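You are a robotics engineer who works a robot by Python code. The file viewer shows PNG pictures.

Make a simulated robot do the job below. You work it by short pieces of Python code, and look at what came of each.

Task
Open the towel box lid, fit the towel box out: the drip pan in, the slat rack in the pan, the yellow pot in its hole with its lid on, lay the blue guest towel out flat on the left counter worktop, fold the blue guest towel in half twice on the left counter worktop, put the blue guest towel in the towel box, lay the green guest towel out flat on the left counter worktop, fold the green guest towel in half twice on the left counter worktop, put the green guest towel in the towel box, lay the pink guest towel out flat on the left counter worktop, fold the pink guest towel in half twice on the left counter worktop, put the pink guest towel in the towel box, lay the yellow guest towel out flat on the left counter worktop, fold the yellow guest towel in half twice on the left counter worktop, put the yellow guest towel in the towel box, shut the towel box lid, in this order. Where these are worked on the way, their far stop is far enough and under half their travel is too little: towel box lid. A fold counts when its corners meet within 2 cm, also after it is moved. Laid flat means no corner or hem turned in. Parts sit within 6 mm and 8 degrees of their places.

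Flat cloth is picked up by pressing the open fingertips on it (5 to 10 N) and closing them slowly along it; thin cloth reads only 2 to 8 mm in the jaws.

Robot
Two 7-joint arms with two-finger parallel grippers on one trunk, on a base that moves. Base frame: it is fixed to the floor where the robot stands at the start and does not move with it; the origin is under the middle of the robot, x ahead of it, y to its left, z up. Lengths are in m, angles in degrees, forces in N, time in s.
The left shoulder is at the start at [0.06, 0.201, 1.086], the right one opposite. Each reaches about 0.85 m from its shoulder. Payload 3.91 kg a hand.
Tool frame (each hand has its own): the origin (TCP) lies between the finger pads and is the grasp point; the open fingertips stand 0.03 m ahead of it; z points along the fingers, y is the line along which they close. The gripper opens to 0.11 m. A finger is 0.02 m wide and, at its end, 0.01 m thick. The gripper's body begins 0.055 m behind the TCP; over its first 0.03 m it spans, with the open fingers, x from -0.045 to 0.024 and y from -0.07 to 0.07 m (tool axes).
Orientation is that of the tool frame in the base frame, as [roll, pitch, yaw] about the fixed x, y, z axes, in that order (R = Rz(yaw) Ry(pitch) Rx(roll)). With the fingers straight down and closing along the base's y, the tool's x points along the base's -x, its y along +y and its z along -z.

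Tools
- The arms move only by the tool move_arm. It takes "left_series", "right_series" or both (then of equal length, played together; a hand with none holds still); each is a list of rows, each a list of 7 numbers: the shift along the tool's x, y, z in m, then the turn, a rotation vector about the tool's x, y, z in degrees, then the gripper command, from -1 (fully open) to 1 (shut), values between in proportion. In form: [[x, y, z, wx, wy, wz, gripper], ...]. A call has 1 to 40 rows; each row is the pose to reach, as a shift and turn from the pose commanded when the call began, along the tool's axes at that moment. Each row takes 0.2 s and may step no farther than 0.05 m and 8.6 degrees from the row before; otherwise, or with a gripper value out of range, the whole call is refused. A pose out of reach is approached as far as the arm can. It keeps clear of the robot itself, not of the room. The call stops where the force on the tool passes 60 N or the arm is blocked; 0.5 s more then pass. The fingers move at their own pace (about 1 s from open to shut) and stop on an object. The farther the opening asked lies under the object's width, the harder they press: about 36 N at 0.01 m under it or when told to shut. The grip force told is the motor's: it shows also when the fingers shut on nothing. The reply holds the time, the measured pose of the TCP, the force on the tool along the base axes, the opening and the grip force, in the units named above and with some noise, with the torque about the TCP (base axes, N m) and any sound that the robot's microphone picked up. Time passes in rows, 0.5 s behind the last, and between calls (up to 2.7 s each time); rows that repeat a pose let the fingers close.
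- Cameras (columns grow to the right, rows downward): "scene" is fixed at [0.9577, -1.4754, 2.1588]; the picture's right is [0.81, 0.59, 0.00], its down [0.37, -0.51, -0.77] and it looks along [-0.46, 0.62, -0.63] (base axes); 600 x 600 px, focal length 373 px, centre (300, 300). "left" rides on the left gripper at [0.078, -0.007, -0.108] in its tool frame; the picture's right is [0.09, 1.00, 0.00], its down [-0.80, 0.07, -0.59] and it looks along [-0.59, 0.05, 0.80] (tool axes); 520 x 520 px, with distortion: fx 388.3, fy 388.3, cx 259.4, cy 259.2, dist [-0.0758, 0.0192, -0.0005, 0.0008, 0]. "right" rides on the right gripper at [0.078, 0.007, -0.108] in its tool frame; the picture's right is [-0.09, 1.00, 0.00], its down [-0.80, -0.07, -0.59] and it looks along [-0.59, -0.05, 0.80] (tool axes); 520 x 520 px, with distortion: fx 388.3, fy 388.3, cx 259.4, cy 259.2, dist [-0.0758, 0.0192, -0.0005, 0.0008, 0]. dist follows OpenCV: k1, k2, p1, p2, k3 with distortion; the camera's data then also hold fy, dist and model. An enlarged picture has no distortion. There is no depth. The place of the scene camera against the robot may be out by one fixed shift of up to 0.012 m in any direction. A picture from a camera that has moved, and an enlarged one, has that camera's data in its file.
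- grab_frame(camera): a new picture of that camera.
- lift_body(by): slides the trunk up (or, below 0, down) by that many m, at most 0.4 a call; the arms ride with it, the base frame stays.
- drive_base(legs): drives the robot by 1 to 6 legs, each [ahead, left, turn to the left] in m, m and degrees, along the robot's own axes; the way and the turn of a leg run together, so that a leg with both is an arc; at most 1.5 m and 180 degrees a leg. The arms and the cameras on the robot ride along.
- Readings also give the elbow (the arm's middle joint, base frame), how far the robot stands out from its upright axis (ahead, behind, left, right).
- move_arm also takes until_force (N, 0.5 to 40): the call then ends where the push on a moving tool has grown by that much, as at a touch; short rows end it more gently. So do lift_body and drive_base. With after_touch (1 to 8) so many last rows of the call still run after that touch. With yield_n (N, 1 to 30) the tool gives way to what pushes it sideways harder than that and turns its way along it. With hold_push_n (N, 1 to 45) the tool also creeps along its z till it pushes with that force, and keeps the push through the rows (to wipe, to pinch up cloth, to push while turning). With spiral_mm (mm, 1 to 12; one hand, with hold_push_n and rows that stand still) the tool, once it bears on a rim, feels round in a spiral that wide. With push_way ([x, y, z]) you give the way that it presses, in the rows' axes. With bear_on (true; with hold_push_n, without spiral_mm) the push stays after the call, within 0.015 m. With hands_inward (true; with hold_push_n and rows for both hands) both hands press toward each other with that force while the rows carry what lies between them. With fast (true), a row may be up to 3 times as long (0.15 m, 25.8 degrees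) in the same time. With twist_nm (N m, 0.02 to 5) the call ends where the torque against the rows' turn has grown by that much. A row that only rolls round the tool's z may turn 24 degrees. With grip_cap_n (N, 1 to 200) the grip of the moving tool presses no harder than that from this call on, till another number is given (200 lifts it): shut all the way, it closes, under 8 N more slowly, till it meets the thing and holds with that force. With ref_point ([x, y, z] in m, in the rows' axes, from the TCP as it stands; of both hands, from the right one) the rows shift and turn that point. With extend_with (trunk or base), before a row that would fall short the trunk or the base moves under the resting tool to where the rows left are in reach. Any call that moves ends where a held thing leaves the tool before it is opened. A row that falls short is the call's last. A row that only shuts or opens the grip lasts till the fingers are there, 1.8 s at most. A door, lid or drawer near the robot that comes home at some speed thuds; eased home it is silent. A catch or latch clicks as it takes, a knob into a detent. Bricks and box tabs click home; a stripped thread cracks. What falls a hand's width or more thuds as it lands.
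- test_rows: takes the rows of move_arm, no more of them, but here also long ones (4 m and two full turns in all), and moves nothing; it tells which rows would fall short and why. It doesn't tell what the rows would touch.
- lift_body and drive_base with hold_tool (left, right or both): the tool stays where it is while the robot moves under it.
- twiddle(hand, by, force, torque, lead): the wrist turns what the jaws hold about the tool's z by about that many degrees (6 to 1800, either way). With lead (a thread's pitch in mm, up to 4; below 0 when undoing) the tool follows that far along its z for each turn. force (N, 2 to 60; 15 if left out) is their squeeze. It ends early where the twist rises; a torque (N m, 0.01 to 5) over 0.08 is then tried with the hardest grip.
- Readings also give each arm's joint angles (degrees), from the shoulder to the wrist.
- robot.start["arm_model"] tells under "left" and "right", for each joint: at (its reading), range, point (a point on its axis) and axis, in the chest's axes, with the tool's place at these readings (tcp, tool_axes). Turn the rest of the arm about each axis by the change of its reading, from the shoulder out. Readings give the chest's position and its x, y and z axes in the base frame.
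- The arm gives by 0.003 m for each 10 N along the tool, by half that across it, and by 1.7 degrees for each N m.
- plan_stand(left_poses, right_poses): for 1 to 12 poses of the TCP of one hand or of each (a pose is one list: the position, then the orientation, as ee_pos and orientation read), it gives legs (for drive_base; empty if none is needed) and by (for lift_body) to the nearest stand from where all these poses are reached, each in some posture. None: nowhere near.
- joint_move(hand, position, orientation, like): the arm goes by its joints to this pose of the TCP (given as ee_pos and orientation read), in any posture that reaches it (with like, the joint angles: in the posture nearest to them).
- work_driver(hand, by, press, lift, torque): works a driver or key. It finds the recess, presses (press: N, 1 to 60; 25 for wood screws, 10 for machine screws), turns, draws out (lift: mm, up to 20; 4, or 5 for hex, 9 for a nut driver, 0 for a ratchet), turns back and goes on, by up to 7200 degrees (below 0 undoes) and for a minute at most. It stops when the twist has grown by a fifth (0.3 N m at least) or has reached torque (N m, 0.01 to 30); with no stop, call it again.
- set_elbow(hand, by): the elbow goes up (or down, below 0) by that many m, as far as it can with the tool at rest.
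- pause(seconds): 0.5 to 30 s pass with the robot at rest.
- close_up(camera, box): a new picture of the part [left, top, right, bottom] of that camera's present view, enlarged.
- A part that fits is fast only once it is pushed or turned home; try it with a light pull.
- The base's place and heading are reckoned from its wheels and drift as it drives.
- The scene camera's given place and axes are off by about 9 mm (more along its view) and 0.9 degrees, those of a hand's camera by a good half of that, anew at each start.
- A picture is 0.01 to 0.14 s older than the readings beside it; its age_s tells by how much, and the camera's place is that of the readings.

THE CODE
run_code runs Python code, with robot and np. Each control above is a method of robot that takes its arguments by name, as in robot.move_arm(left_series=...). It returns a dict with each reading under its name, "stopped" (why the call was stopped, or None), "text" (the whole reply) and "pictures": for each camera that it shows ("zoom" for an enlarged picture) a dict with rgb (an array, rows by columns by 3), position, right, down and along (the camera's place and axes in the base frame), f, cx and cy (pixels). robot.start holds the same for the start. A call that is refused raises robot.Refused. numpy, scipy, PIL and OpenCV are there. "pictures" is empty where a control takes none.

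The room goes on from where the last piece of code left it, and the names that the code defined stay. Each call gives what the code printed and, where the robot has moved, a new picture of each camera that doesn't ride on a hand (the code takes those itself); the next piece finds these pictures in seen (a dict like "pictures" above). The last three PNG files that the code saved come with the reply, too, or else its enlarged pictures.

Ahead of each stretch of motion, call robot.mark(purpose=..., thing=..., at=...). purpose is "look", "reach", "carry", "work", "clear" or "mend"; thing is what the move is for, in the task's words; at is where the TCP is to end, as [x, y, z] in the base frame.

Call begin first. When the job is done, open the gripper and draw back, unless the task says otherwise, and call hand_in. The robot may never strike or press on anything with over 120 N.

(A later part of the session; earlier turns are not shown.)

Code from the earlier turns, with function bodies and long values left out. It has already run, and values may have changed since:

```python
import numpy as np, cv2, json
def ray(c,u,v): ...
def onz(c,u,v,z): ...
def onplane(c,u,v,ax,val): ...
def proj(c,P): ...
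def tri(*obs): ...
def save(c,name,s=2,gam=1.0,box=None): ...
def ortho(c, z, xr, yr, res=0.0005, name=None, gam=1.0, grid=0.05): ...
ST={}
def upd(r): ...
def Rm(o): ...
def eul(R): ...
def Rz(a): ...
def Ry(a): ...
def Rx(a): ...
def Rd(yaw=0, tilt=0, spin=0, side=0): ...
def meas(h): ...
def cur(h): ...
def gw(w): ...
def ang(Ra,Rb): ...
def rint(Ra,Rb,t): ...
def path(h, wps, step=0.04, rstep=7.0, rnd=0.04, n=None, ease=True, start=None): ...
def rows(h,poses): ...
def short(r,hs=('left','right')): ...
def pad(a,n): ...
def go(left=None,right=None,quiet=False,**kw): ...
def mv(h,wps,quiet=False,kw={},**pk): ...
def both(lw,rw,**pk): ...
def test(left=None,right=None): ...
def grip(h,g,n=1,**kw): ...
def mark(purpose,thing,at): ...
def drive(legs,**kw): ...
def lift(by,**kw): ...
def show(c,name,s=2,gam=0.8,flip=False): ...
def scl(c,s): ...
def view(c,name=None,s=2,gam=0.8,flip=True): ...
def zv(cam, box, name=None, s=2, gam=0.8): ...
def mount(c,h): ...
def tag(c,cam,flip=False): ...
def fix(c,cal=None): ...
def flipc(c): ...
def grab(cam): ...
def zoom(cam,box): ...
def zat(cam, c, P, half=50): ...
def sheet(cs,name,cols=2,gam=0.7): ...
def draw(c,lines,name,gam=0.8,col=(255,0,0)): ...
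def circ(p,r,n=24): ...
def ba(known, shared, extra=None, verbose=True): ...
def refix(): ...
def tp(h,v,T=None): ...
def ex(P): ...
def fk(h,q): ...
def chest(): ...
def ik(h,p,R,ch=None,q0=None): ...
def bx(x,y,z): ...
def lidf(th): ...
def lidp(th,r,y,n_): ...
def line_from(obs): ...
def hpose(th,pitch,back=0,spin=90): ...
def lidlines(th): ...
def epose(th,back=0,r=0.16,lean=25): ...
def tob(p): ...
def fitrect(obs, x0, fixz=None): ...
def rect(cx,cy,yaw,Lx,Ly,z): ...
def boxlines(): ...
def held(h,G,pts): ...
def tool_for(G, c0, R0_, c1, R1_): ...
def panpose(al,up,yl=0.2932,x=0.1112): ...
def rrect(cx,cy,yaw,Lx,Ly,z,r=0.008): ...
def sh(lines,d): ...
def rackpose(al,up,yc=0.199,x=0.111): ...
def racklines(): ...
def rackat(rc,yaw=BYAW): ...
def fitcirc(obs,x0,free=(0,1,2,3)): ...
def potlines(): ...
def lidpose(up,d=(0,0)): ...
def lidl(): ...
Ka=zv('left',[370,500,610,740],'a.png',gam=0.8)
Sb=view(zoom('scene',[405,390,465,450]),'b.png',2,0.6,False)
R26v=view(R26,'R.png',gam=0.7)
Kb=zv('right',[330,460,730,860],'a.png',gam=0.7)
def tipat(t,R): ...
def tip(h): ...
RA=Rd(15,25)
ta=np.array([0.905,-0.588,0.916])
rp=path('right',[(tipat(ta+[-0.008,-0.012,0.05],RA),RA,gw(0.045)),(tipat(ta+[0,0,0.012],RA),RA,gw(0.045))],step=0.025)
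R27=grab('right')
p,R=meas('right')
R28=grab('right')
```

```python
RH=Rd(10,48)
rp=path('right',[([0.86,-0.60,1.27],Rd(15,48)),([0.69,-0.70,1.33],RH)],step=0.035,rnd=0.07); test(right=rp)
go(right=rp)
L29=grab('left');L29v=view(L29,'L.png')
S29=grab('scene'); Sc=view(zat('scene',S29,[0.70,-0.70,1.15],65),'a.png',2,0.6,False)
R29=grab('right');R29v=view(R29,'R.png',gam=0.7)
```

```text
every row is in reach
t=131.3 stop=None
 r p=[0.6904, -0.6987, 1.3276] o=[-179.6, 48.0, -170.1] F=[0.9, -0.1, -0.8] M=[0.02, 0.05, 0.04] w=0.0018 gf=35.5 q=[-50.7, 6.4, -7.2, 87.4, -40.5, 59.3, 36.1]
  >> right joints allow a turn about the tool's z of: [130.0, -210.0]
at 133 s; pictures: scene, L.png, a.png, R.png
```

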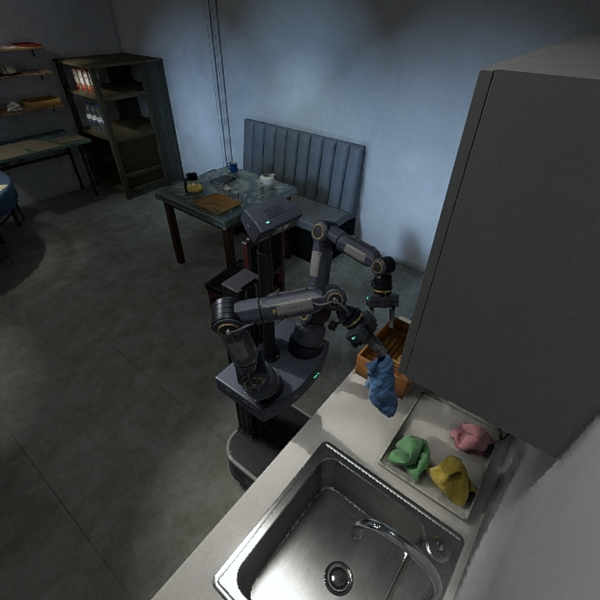

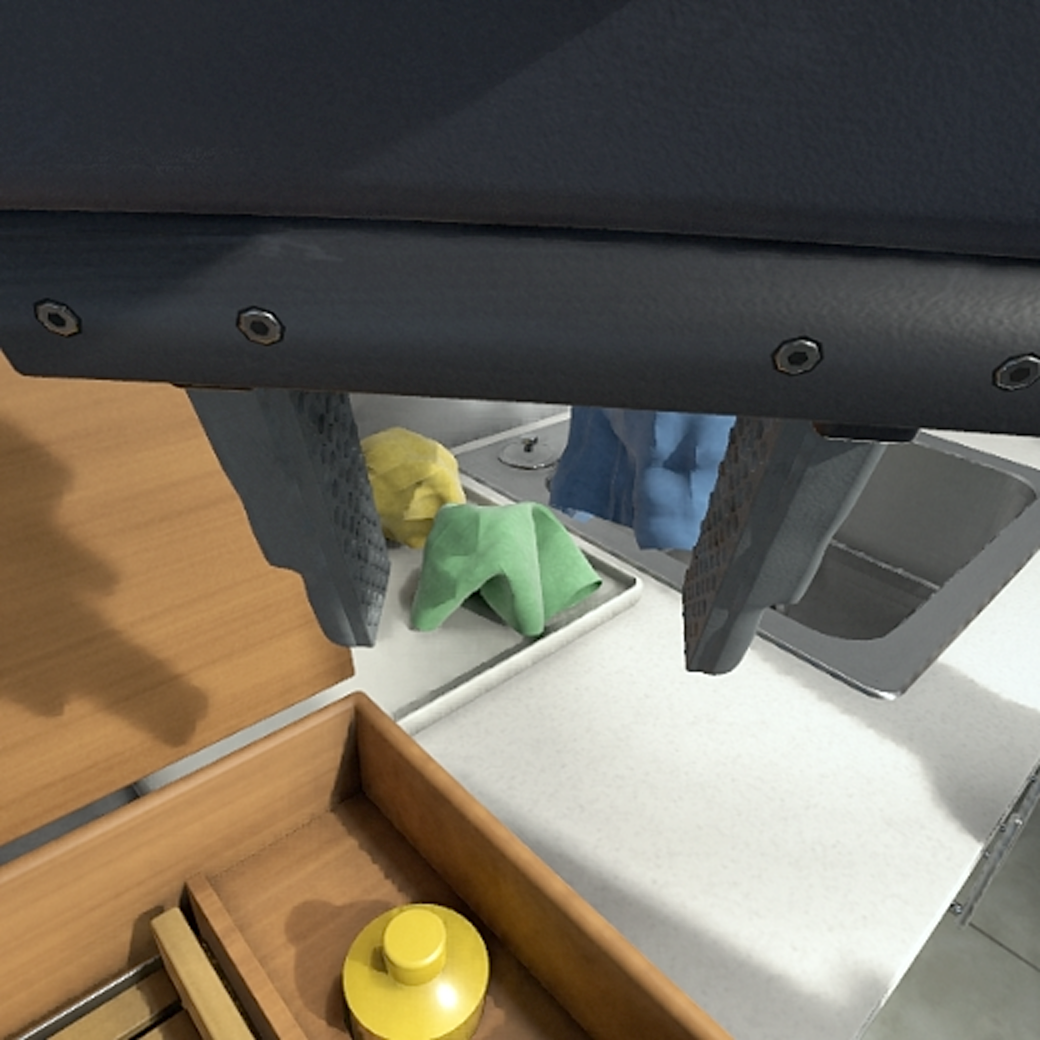

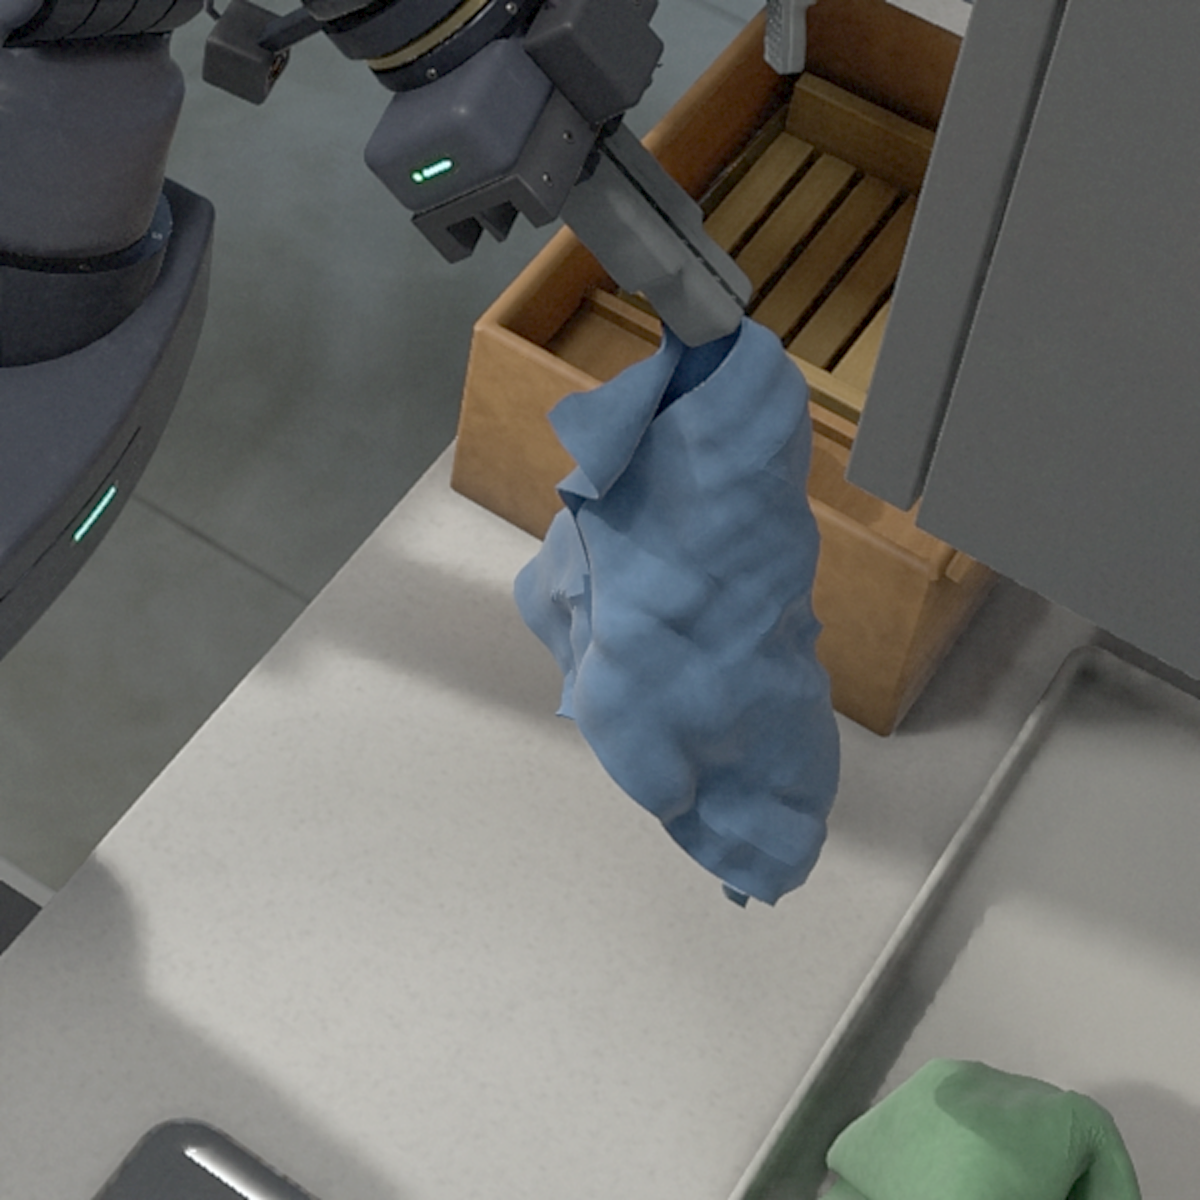

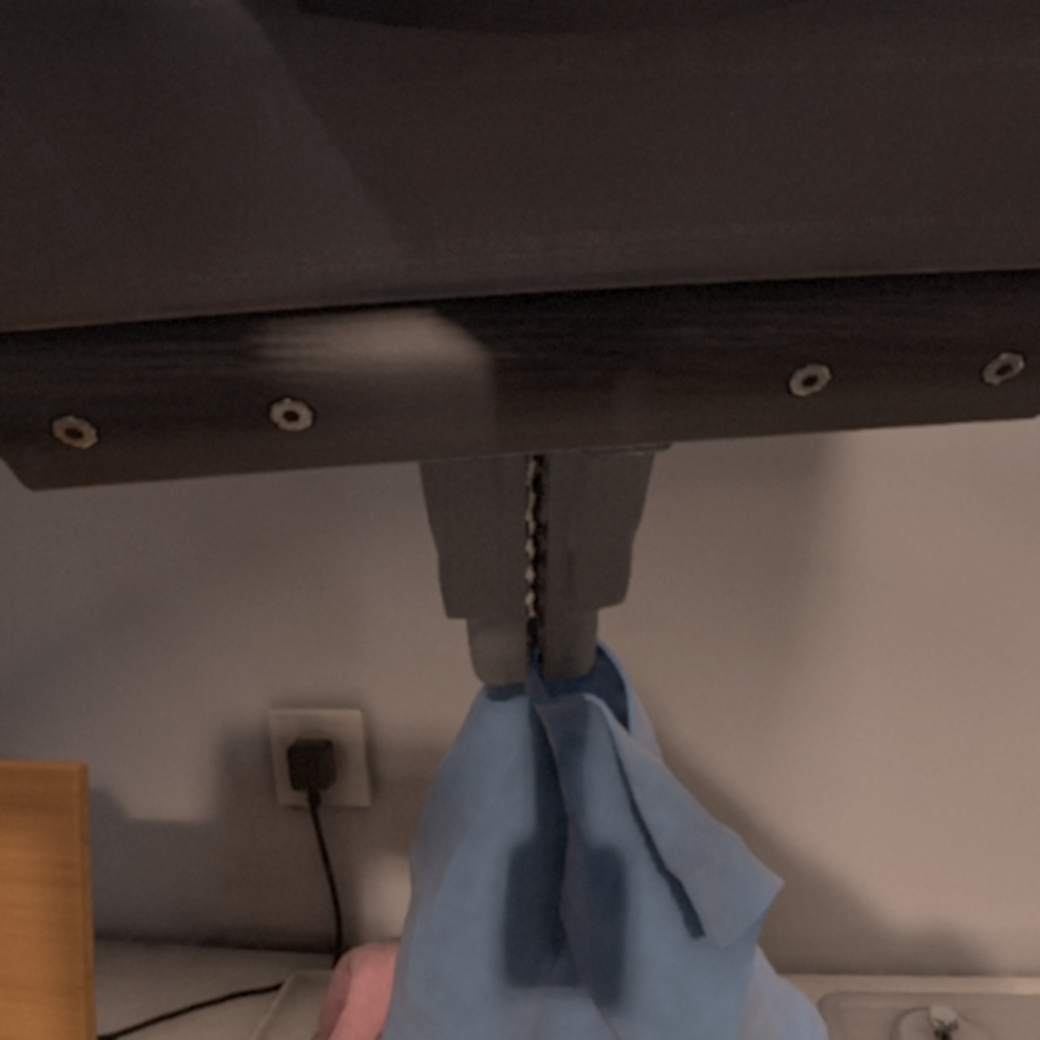

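```python
Sd=view(zoom('scene',[352,345,422,420]),'a.png',2,0.6,False)
La=zv('left',[520,380,760,620],'b.png',gam=0.6)
print(tri((Sc,775,903),(L29v,552,510)),tri((Sc,552,412),(R29v,783,883)))
print(onplane(Sc,775,903,1,-0.70),onplane(Sc,558,714,1,-0.66),onplane(L29v,640,547,1,-0.66))
```

```text
(array([ 0.7931, -0.6863,  1.0328]), [0.0106, 0.0106]) (array([ 0.6801, -0.7372,  1.2734]), [0.0026, 0.0026])
[ 0.7863 -0.7     1.0419] [ 0.6775 -0.66    1.0226] [ 0.7199 -0.66    1.0536]
at 136 s; pictures: a.png, b.png
```

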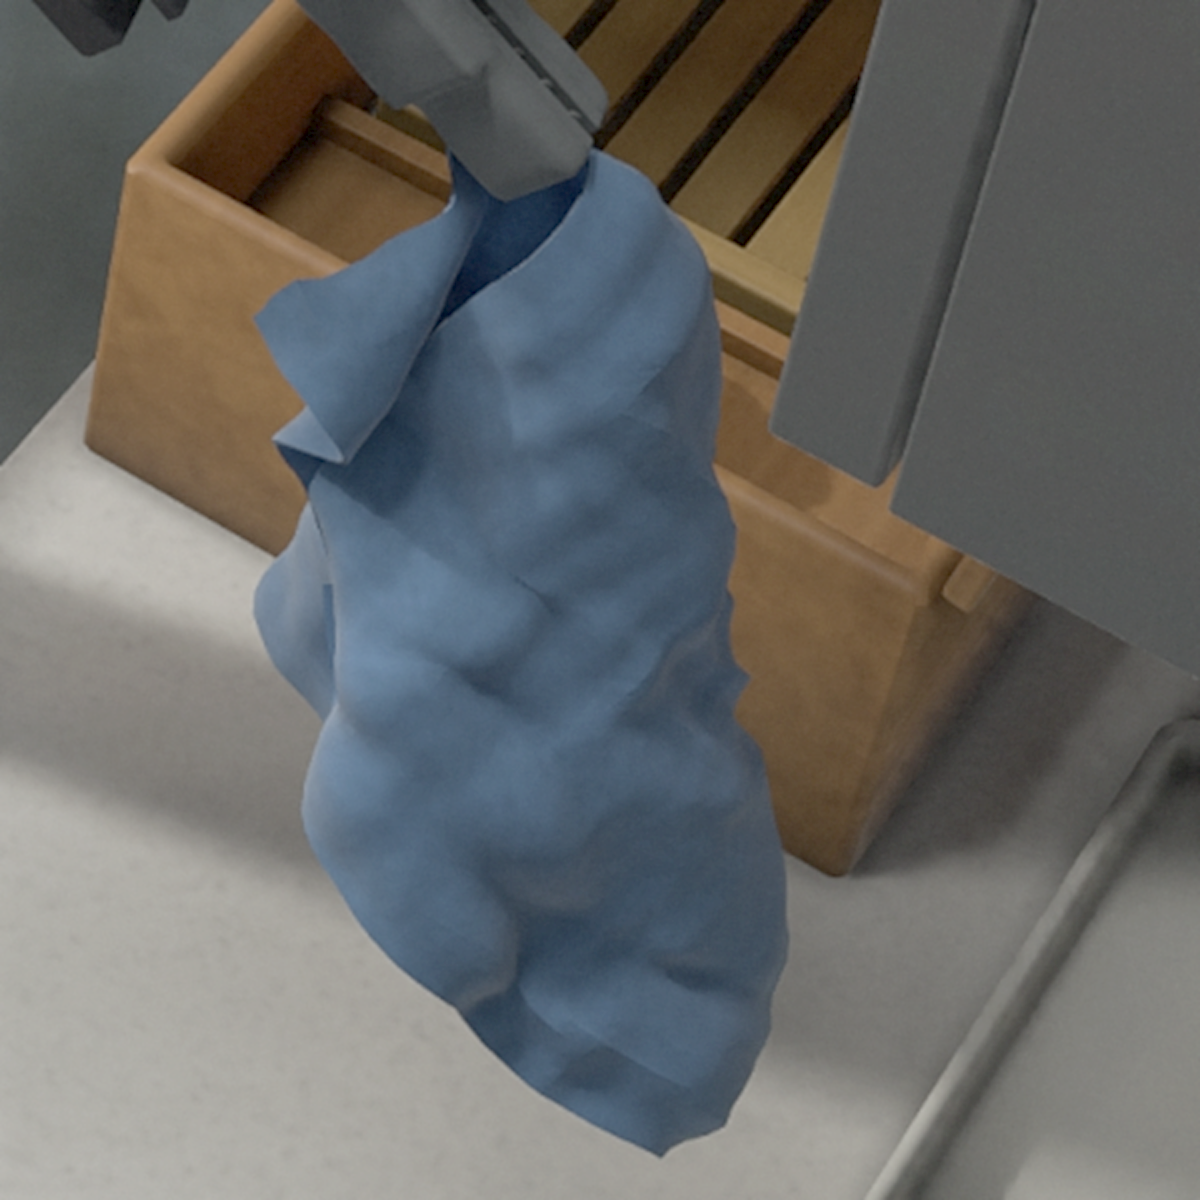

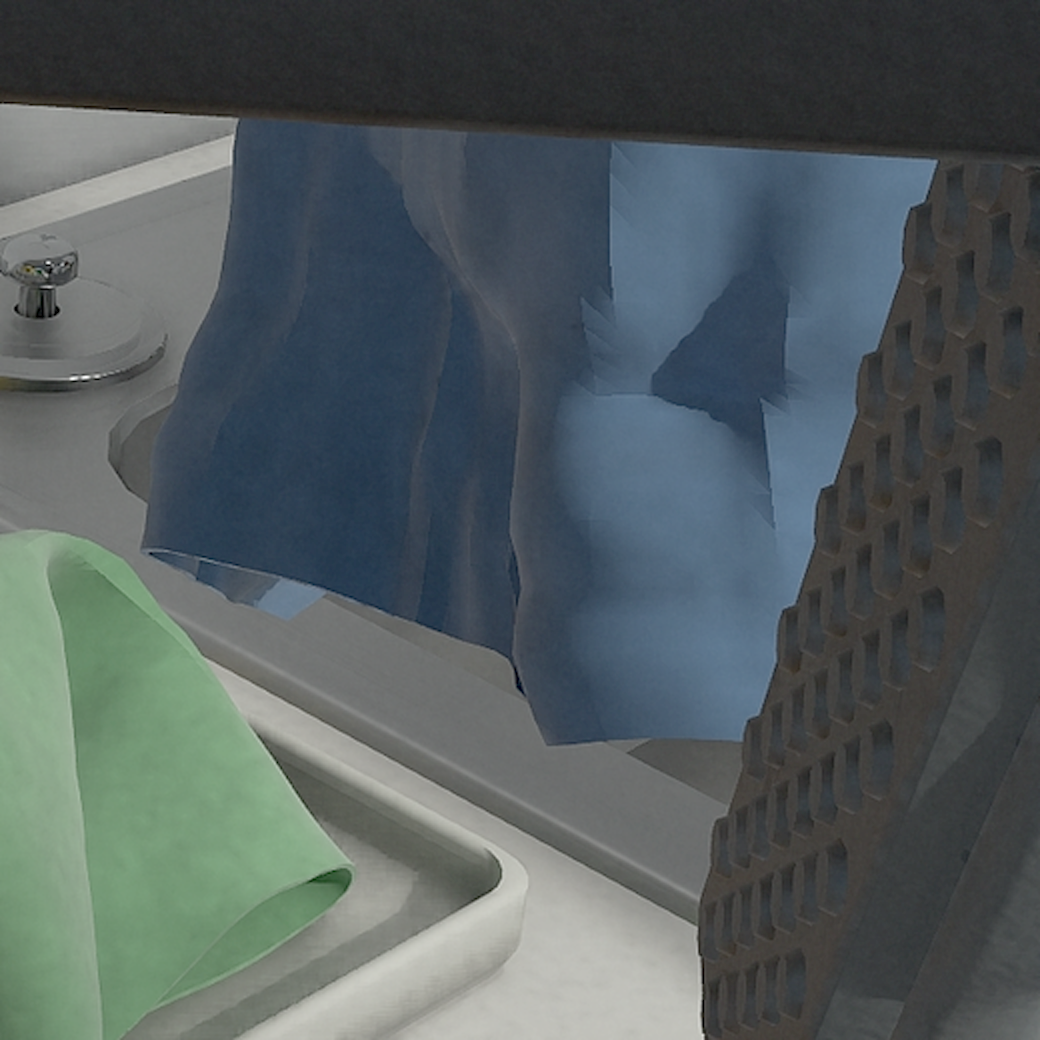

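```python
lp=path('left',[([0.615,-0.455,1.215],Rd(-68,66),gw(0.08))]); test(left=lp)
mark('reach','blue guest towel',[0.68,-0.66,1.15])
go(left=lp)
L30=grab('left');L30v=view(L30,'L.png',gam=0.7)
Se=view(zoom('scene',[352,345,422,420]),'a.png',2,0.6,False)
R30=grab('right');R30v=view(R30)
```

```text
every row is in reach
t=139.5 stop=None
 l p=[0.6147, -0.4564, 1.2146] o=[179.8, 65.7, 112.1] F=[-0.5, 0.4, -0.1] M=[-0.01, -0.04, 0.04] w=0.0803 gf=0.0 q=[-33.9, -12.9, -43.0, 113.5, 40.4, 62.8, -95.3]
  >> left joints allow a turn about the tool's z of: [170.0, -270.0]
at 140 s; pictures: scene, L.png, a.png
```

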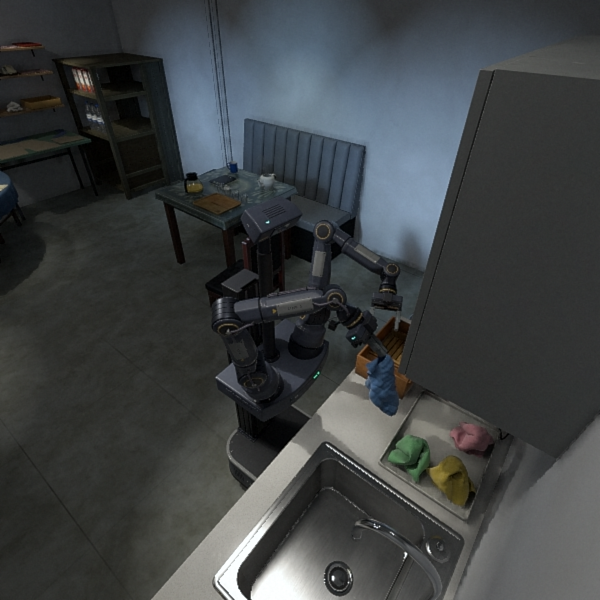

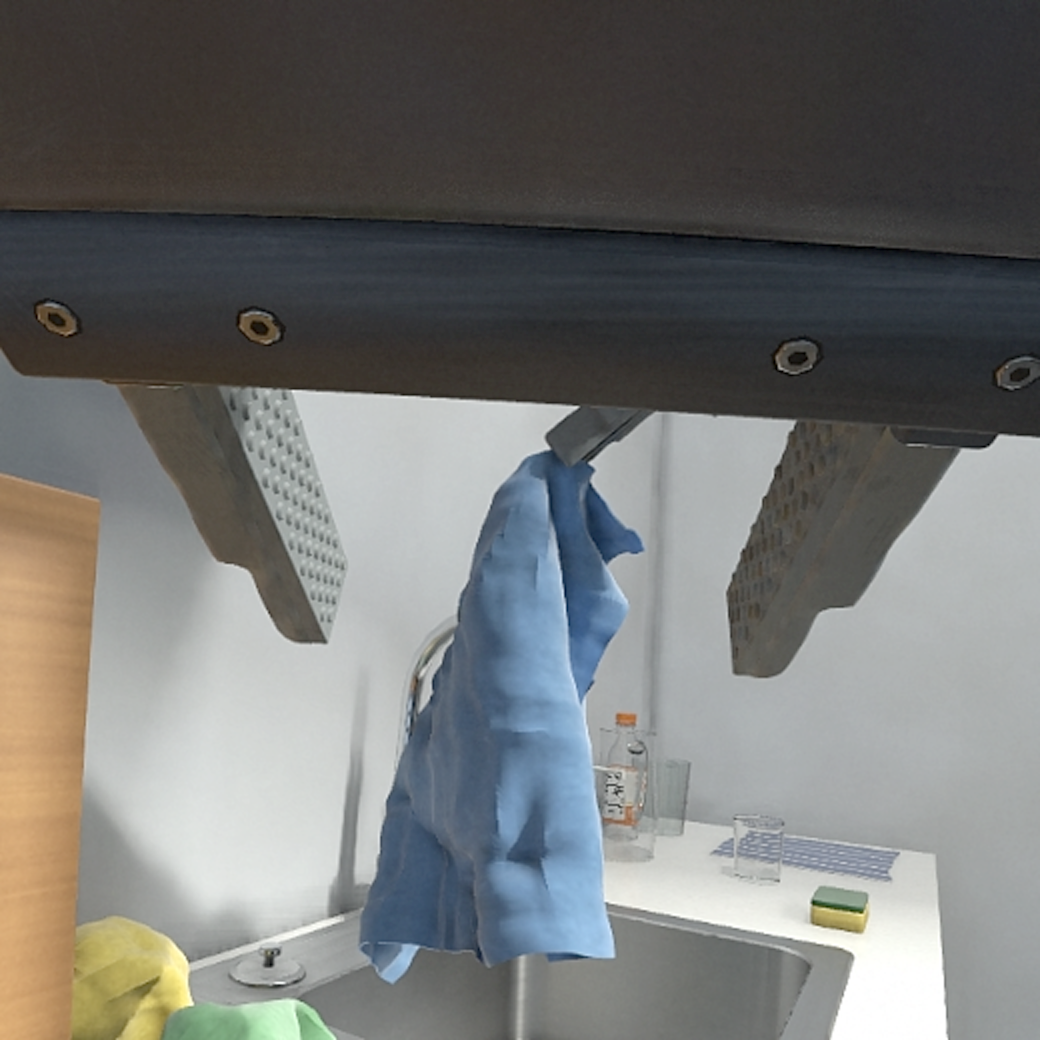

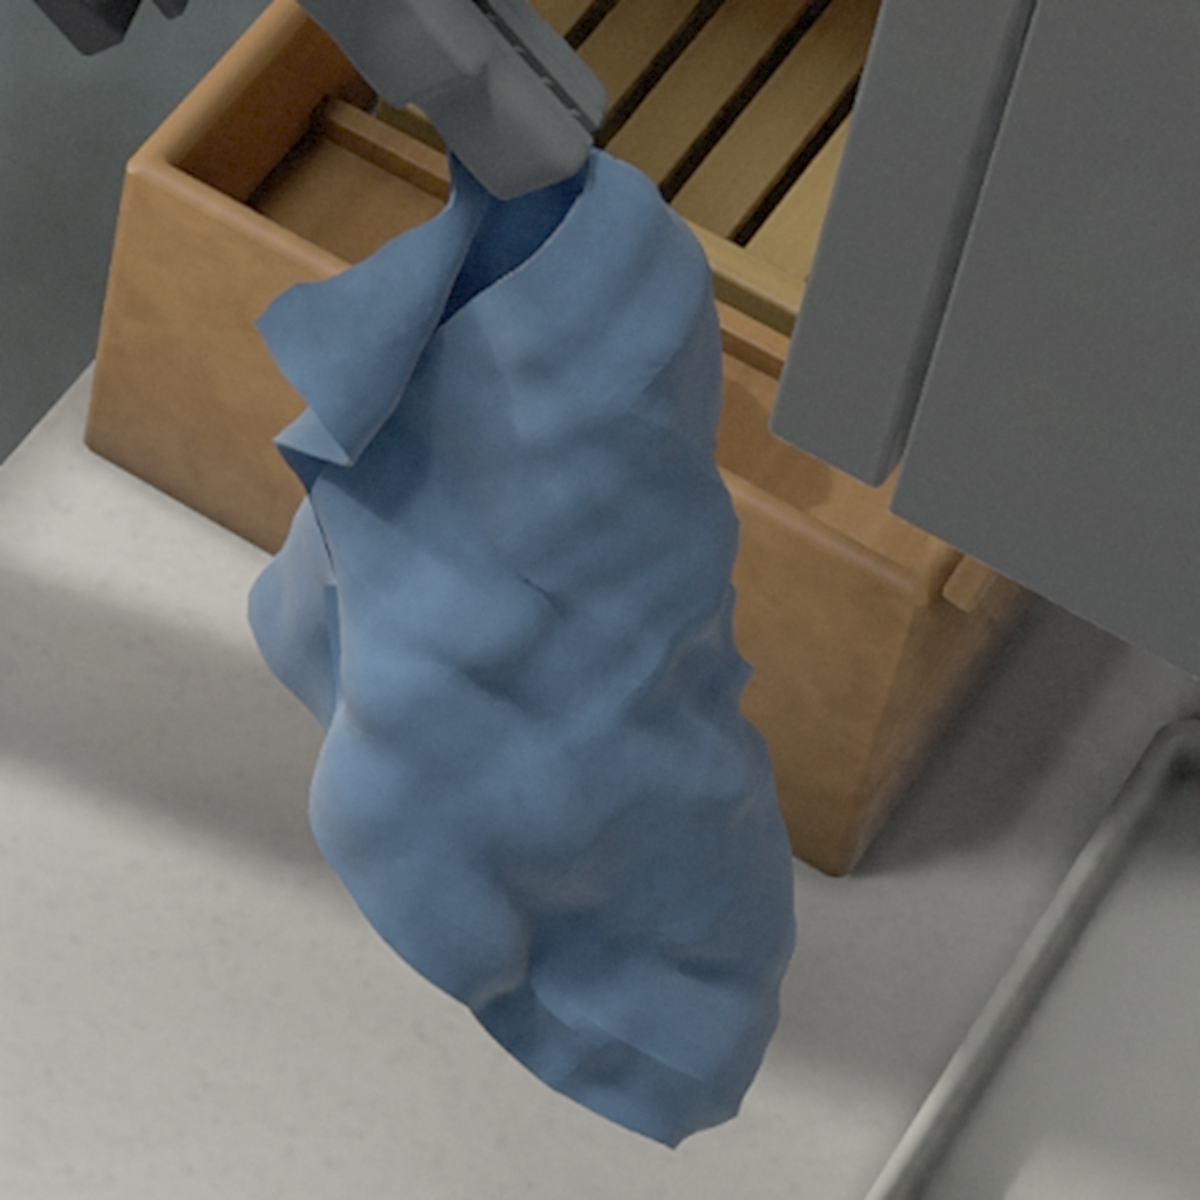

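```python
RH2=Rd(-75,0)
rp=path('right',[(tipat([0.69,-0.72,1.285],RH2),RH2)],rstep=6); test(right=rp)
mark('carry','blue guest towel',tipat([0.69,-0.72,1.285],RH2))
go(right=rp)
```

```text
every row is in reach
t=143.5 stop=None
 r p=[0.6907, -0.7183, 1.3124] o=[-179.8, 0.1, 104.8] F=[0.4, 0.2, -0.3] M=[-0.02, 0.03, 0.04] w=0.0018 gf=35.9 q=[-41.2, 32.9, -16.0, 43.5, -10.1, 113.6, 96.8]
  >> right joints allow a turn about the tool's z of: [80.0, -270.0]
at 144 s; pictures: scene
```

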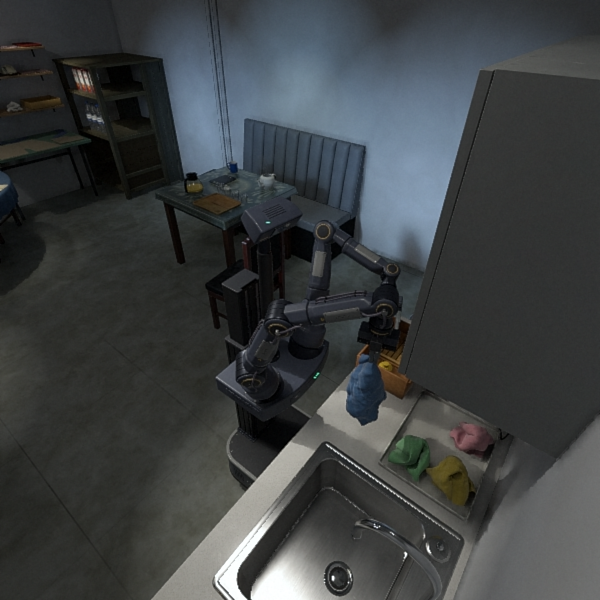

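```python
L31=grab('left');L31v=view(L31,'L.png',gam=0.7)
Mb=zv('left',[330,560,810,1040],'b.png',gam=0.6)
Se=view(zoom('scene',[345,350,425,430]),'a.png',2,0.6,False)
```

```text
at 145 s; pictures: L.png, b.png, a.png
```

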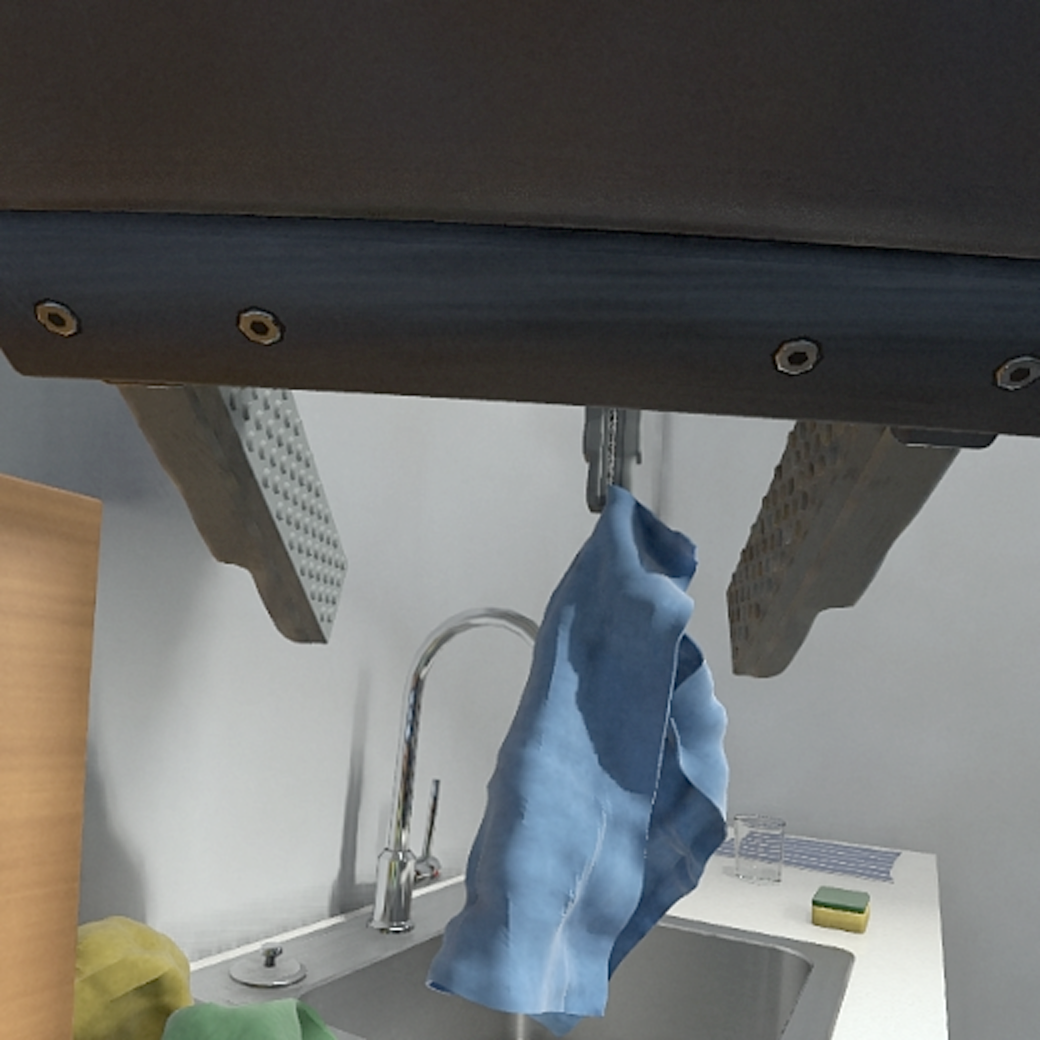

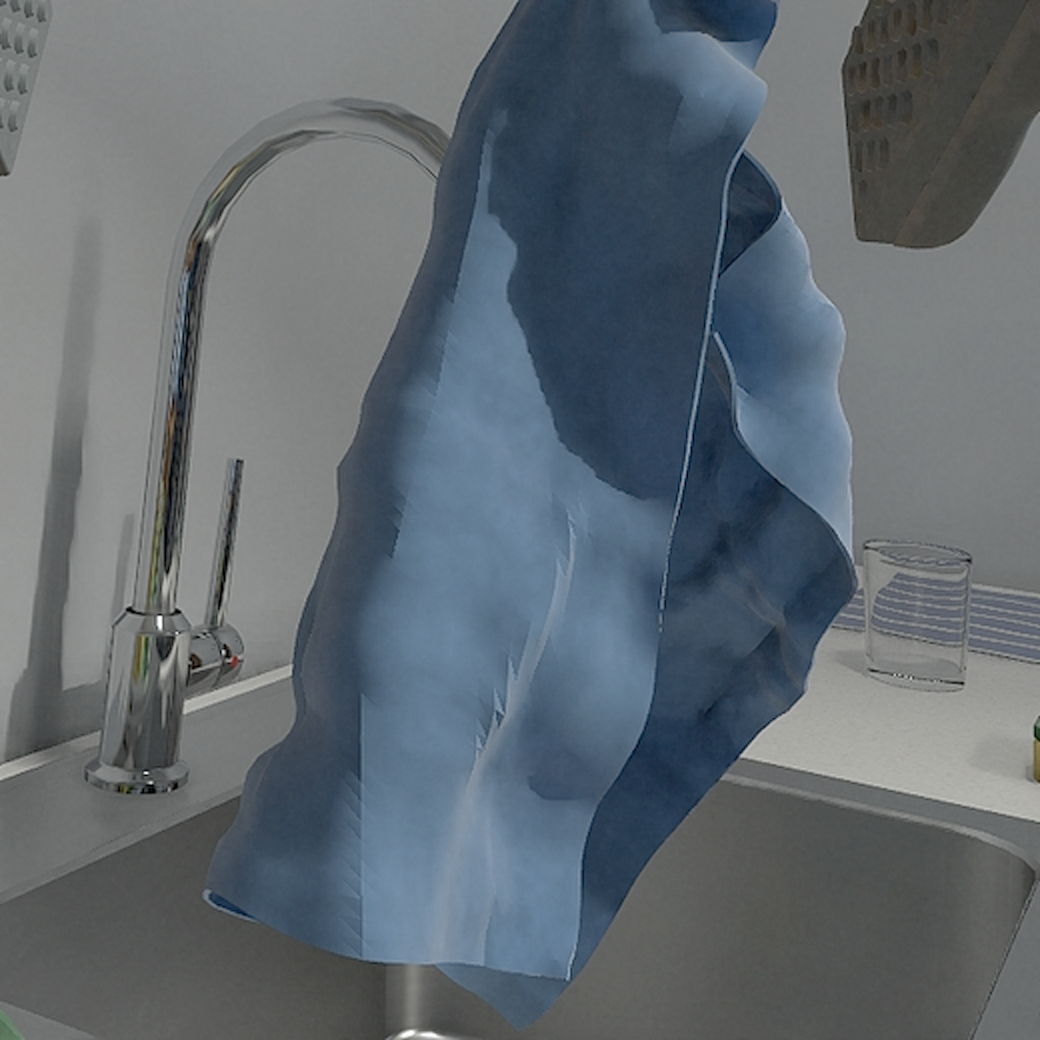

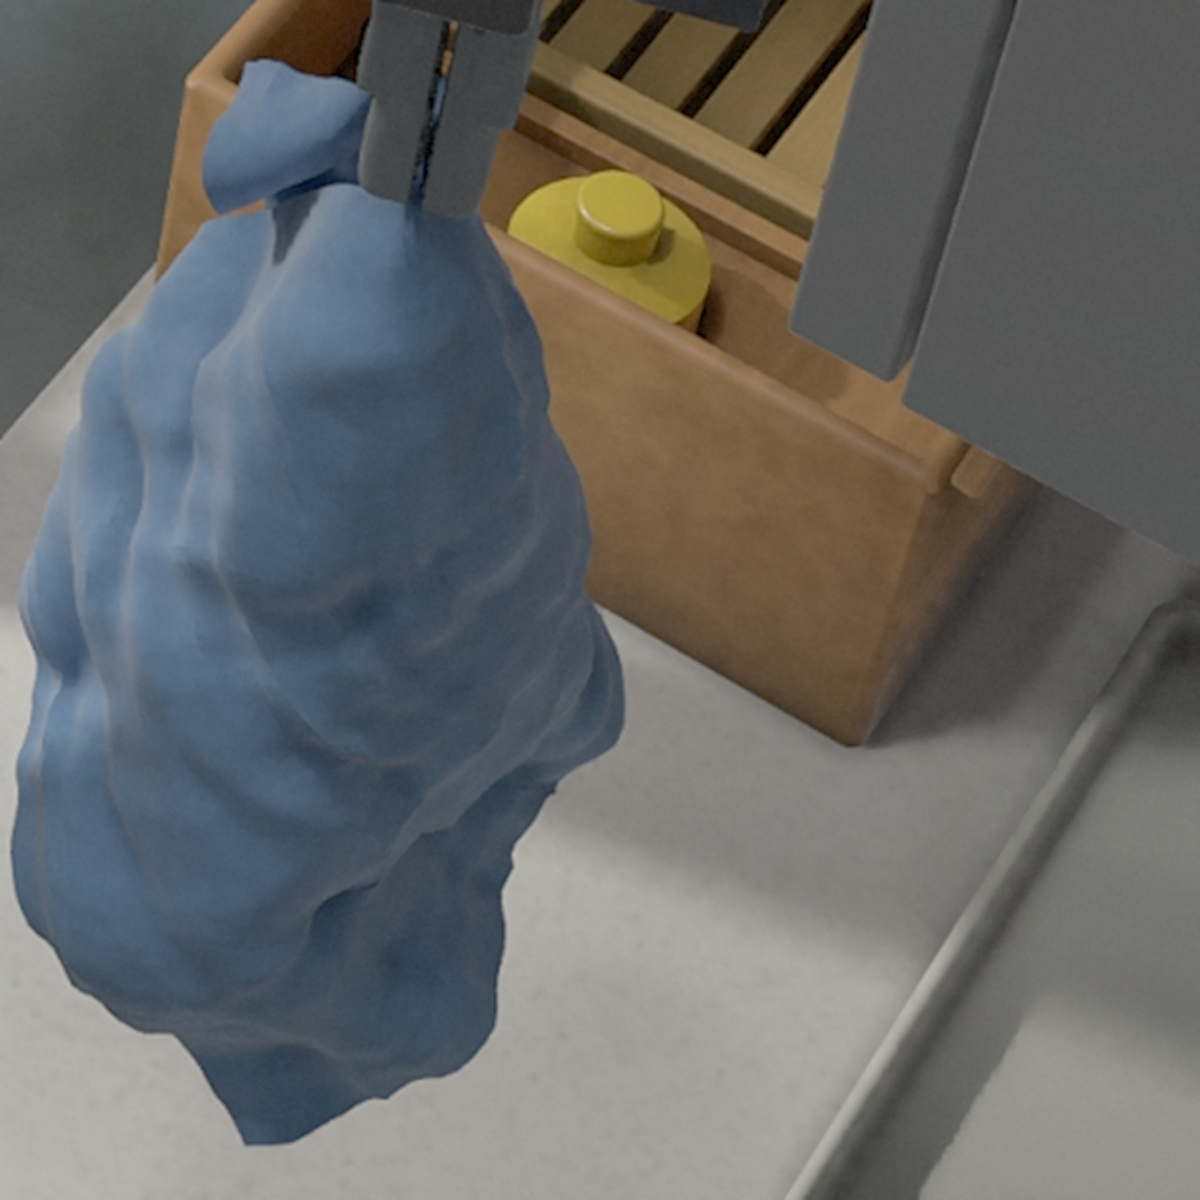

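```python
R32=grab('right');R32v=view(R32)
L32=grab('left');L32v=view(L32)
Mc=zv('left',[420,820,640,1040],'b.png',gam=0.6)
o,d=ray(Mb,568,980)
draw(R32v,[[o+d*s] for s in np.arange(0.26,0.5,0.02)],'R.png',0.6)
print([ (o+d*s).round(3) for s in (0.3,0.34,0.38,0.42)])
```

```text
[array([ 0.646, -0.602,  1.081]), array([ 0.657, -0.638,  1.067]), array([ 0.668, -0.673,  1.053]), array([ 0.679, -0.709,  1.038])]
at 145 s; pictures: b.png, R.png
```

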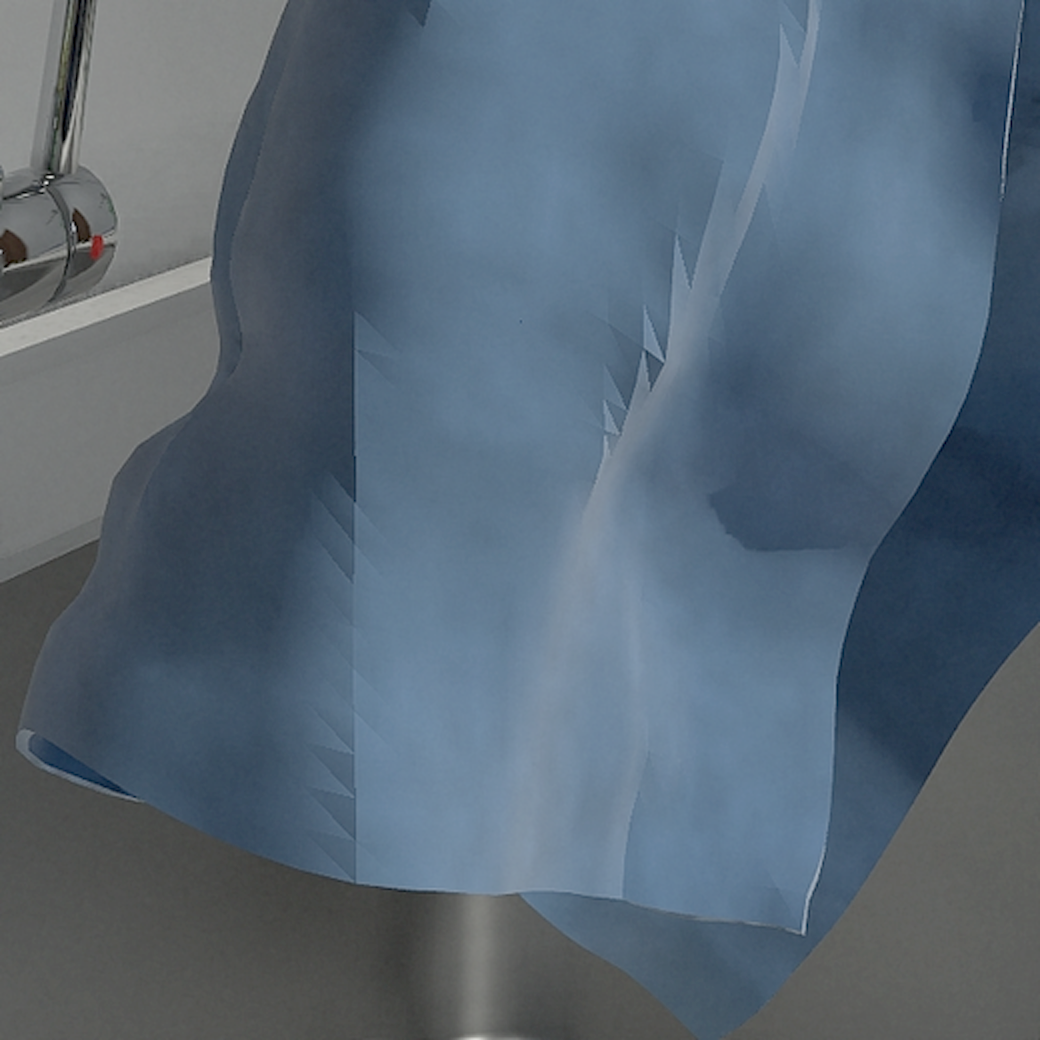

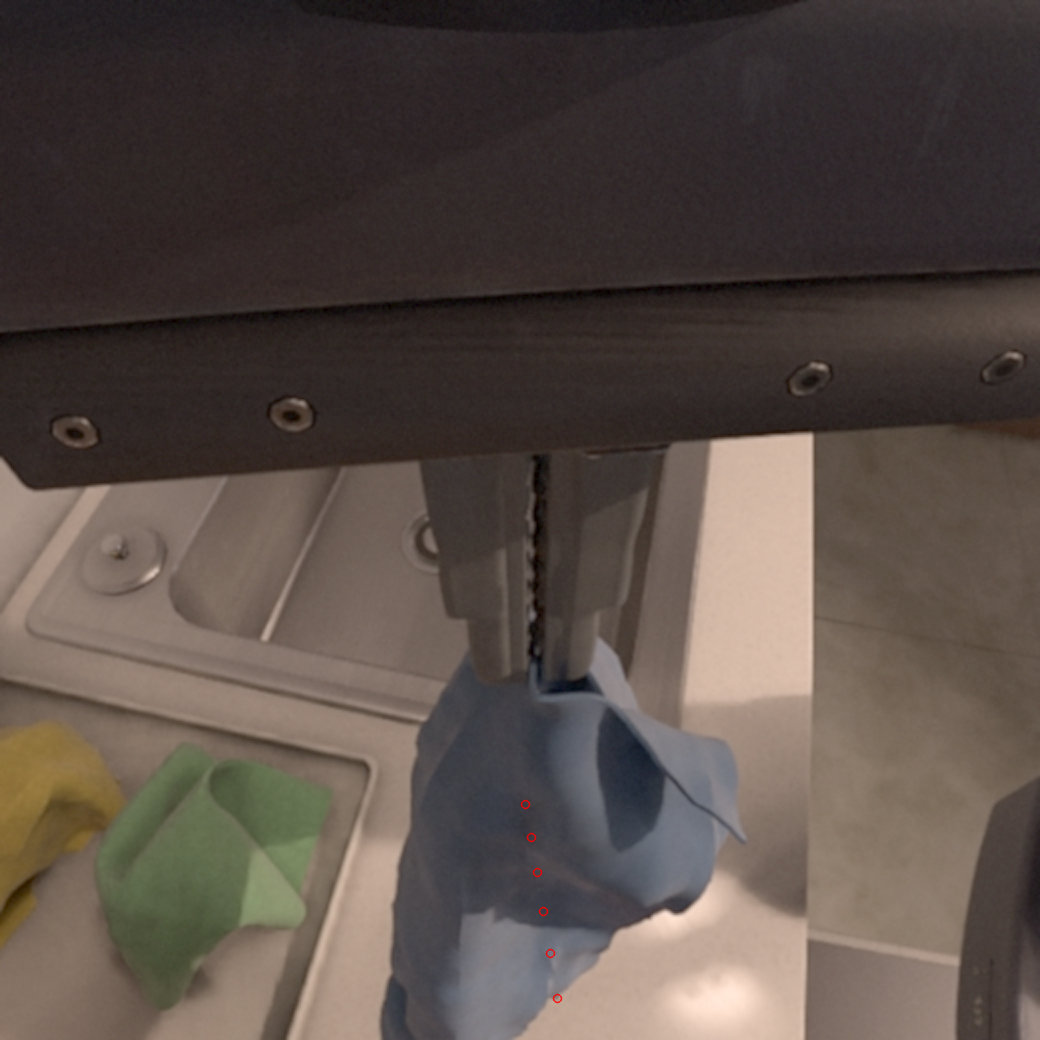

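```python
RG=Rd(-18,62); C4=np.array([0.670,-0.678,1.051])
tg=C4+[0.016,0,0.012]
lp=path('left',[([0.575,-0.57,1.16],Rd(-42,64),gw(0.06)),(tipat(tg-RG[:,2]*0.07,RG),RG,gw(0.05))],rnd=0.05,step=0.03); test(left=lp)
mark('reach','blue guest towel',tipat(tg,RG))
go(left=lp); print(ST['left_elbow'])
L33=grab('left');L33v=view(L33)
o,d=ray(Mb,568,980)
draw(L33v,[[o+d*s] for s in np.arange(0.34,0.47,0.02)],'L.png',0.7)
```

```text
every row is in reach
t=148.1 stop=None
 l p=[0.6023, -0.6518, 1.1088] o=[179.2, 61.7, 161.4] F=[0.0, 0.6, -0.4] M=[-0.03, -0.05, -0.07] w=0.0515 gf=0.0 q=[-12.8, 18.4, 46.7, 136.6, 72.3, -55.9, -62.8]
  >> left joints allow a turn about the tool's z of: [110.0, -240.0]
[0.405, -0.349, 1.395]
at 148 s; pictures: scene, L.png
```

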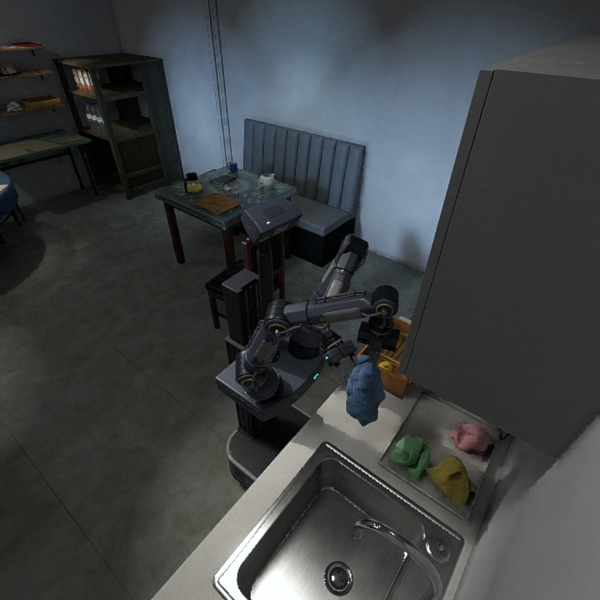

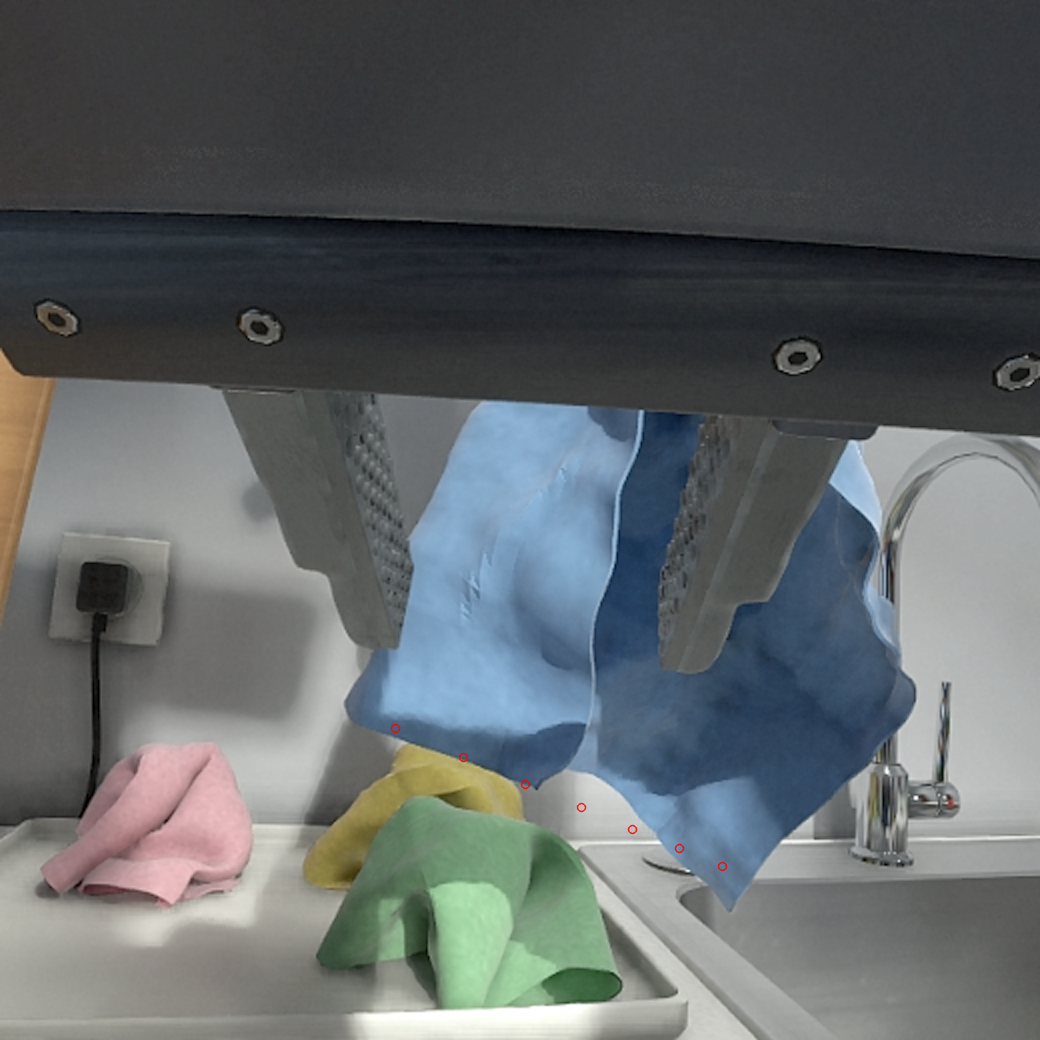

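```python
C4,e=tri((Mb,568,980),(L33v,538,790)); print(C4,e)
tg=C4+Rz(-18)@np.array([0.021,-0.002,0])+[0,0,0.005]
lp=path('left',[(tipat(tg,RG),RG,gw(0.045))],step=0.022)
go(left=lp+[(tipat(tg,RG),RG,1.0)])
L34=grab('left');L34v=view(L34,'L.png',gam=0.7)
```

```text
[ 0.6694 -0.6773  1.0509] [0.0001, 0.0001]
t=151.0 stop=None
 l p=[0.6639, -0.6774, 1.0684] o=[179.9, 61.7, 162.0] F=[-0.1, 0.5, -0.4] M=[-0.02, -0.04, -0.08] w=0.0018 gf=35.7 q=[-12.2, 33.6, 38.9, 129.0, 57.2, -58.3, -59.3]
  >> left joints allow a turn about the tool's z of: [120.0, -290.0]
at 151 s; pictures: scene, L.png
```

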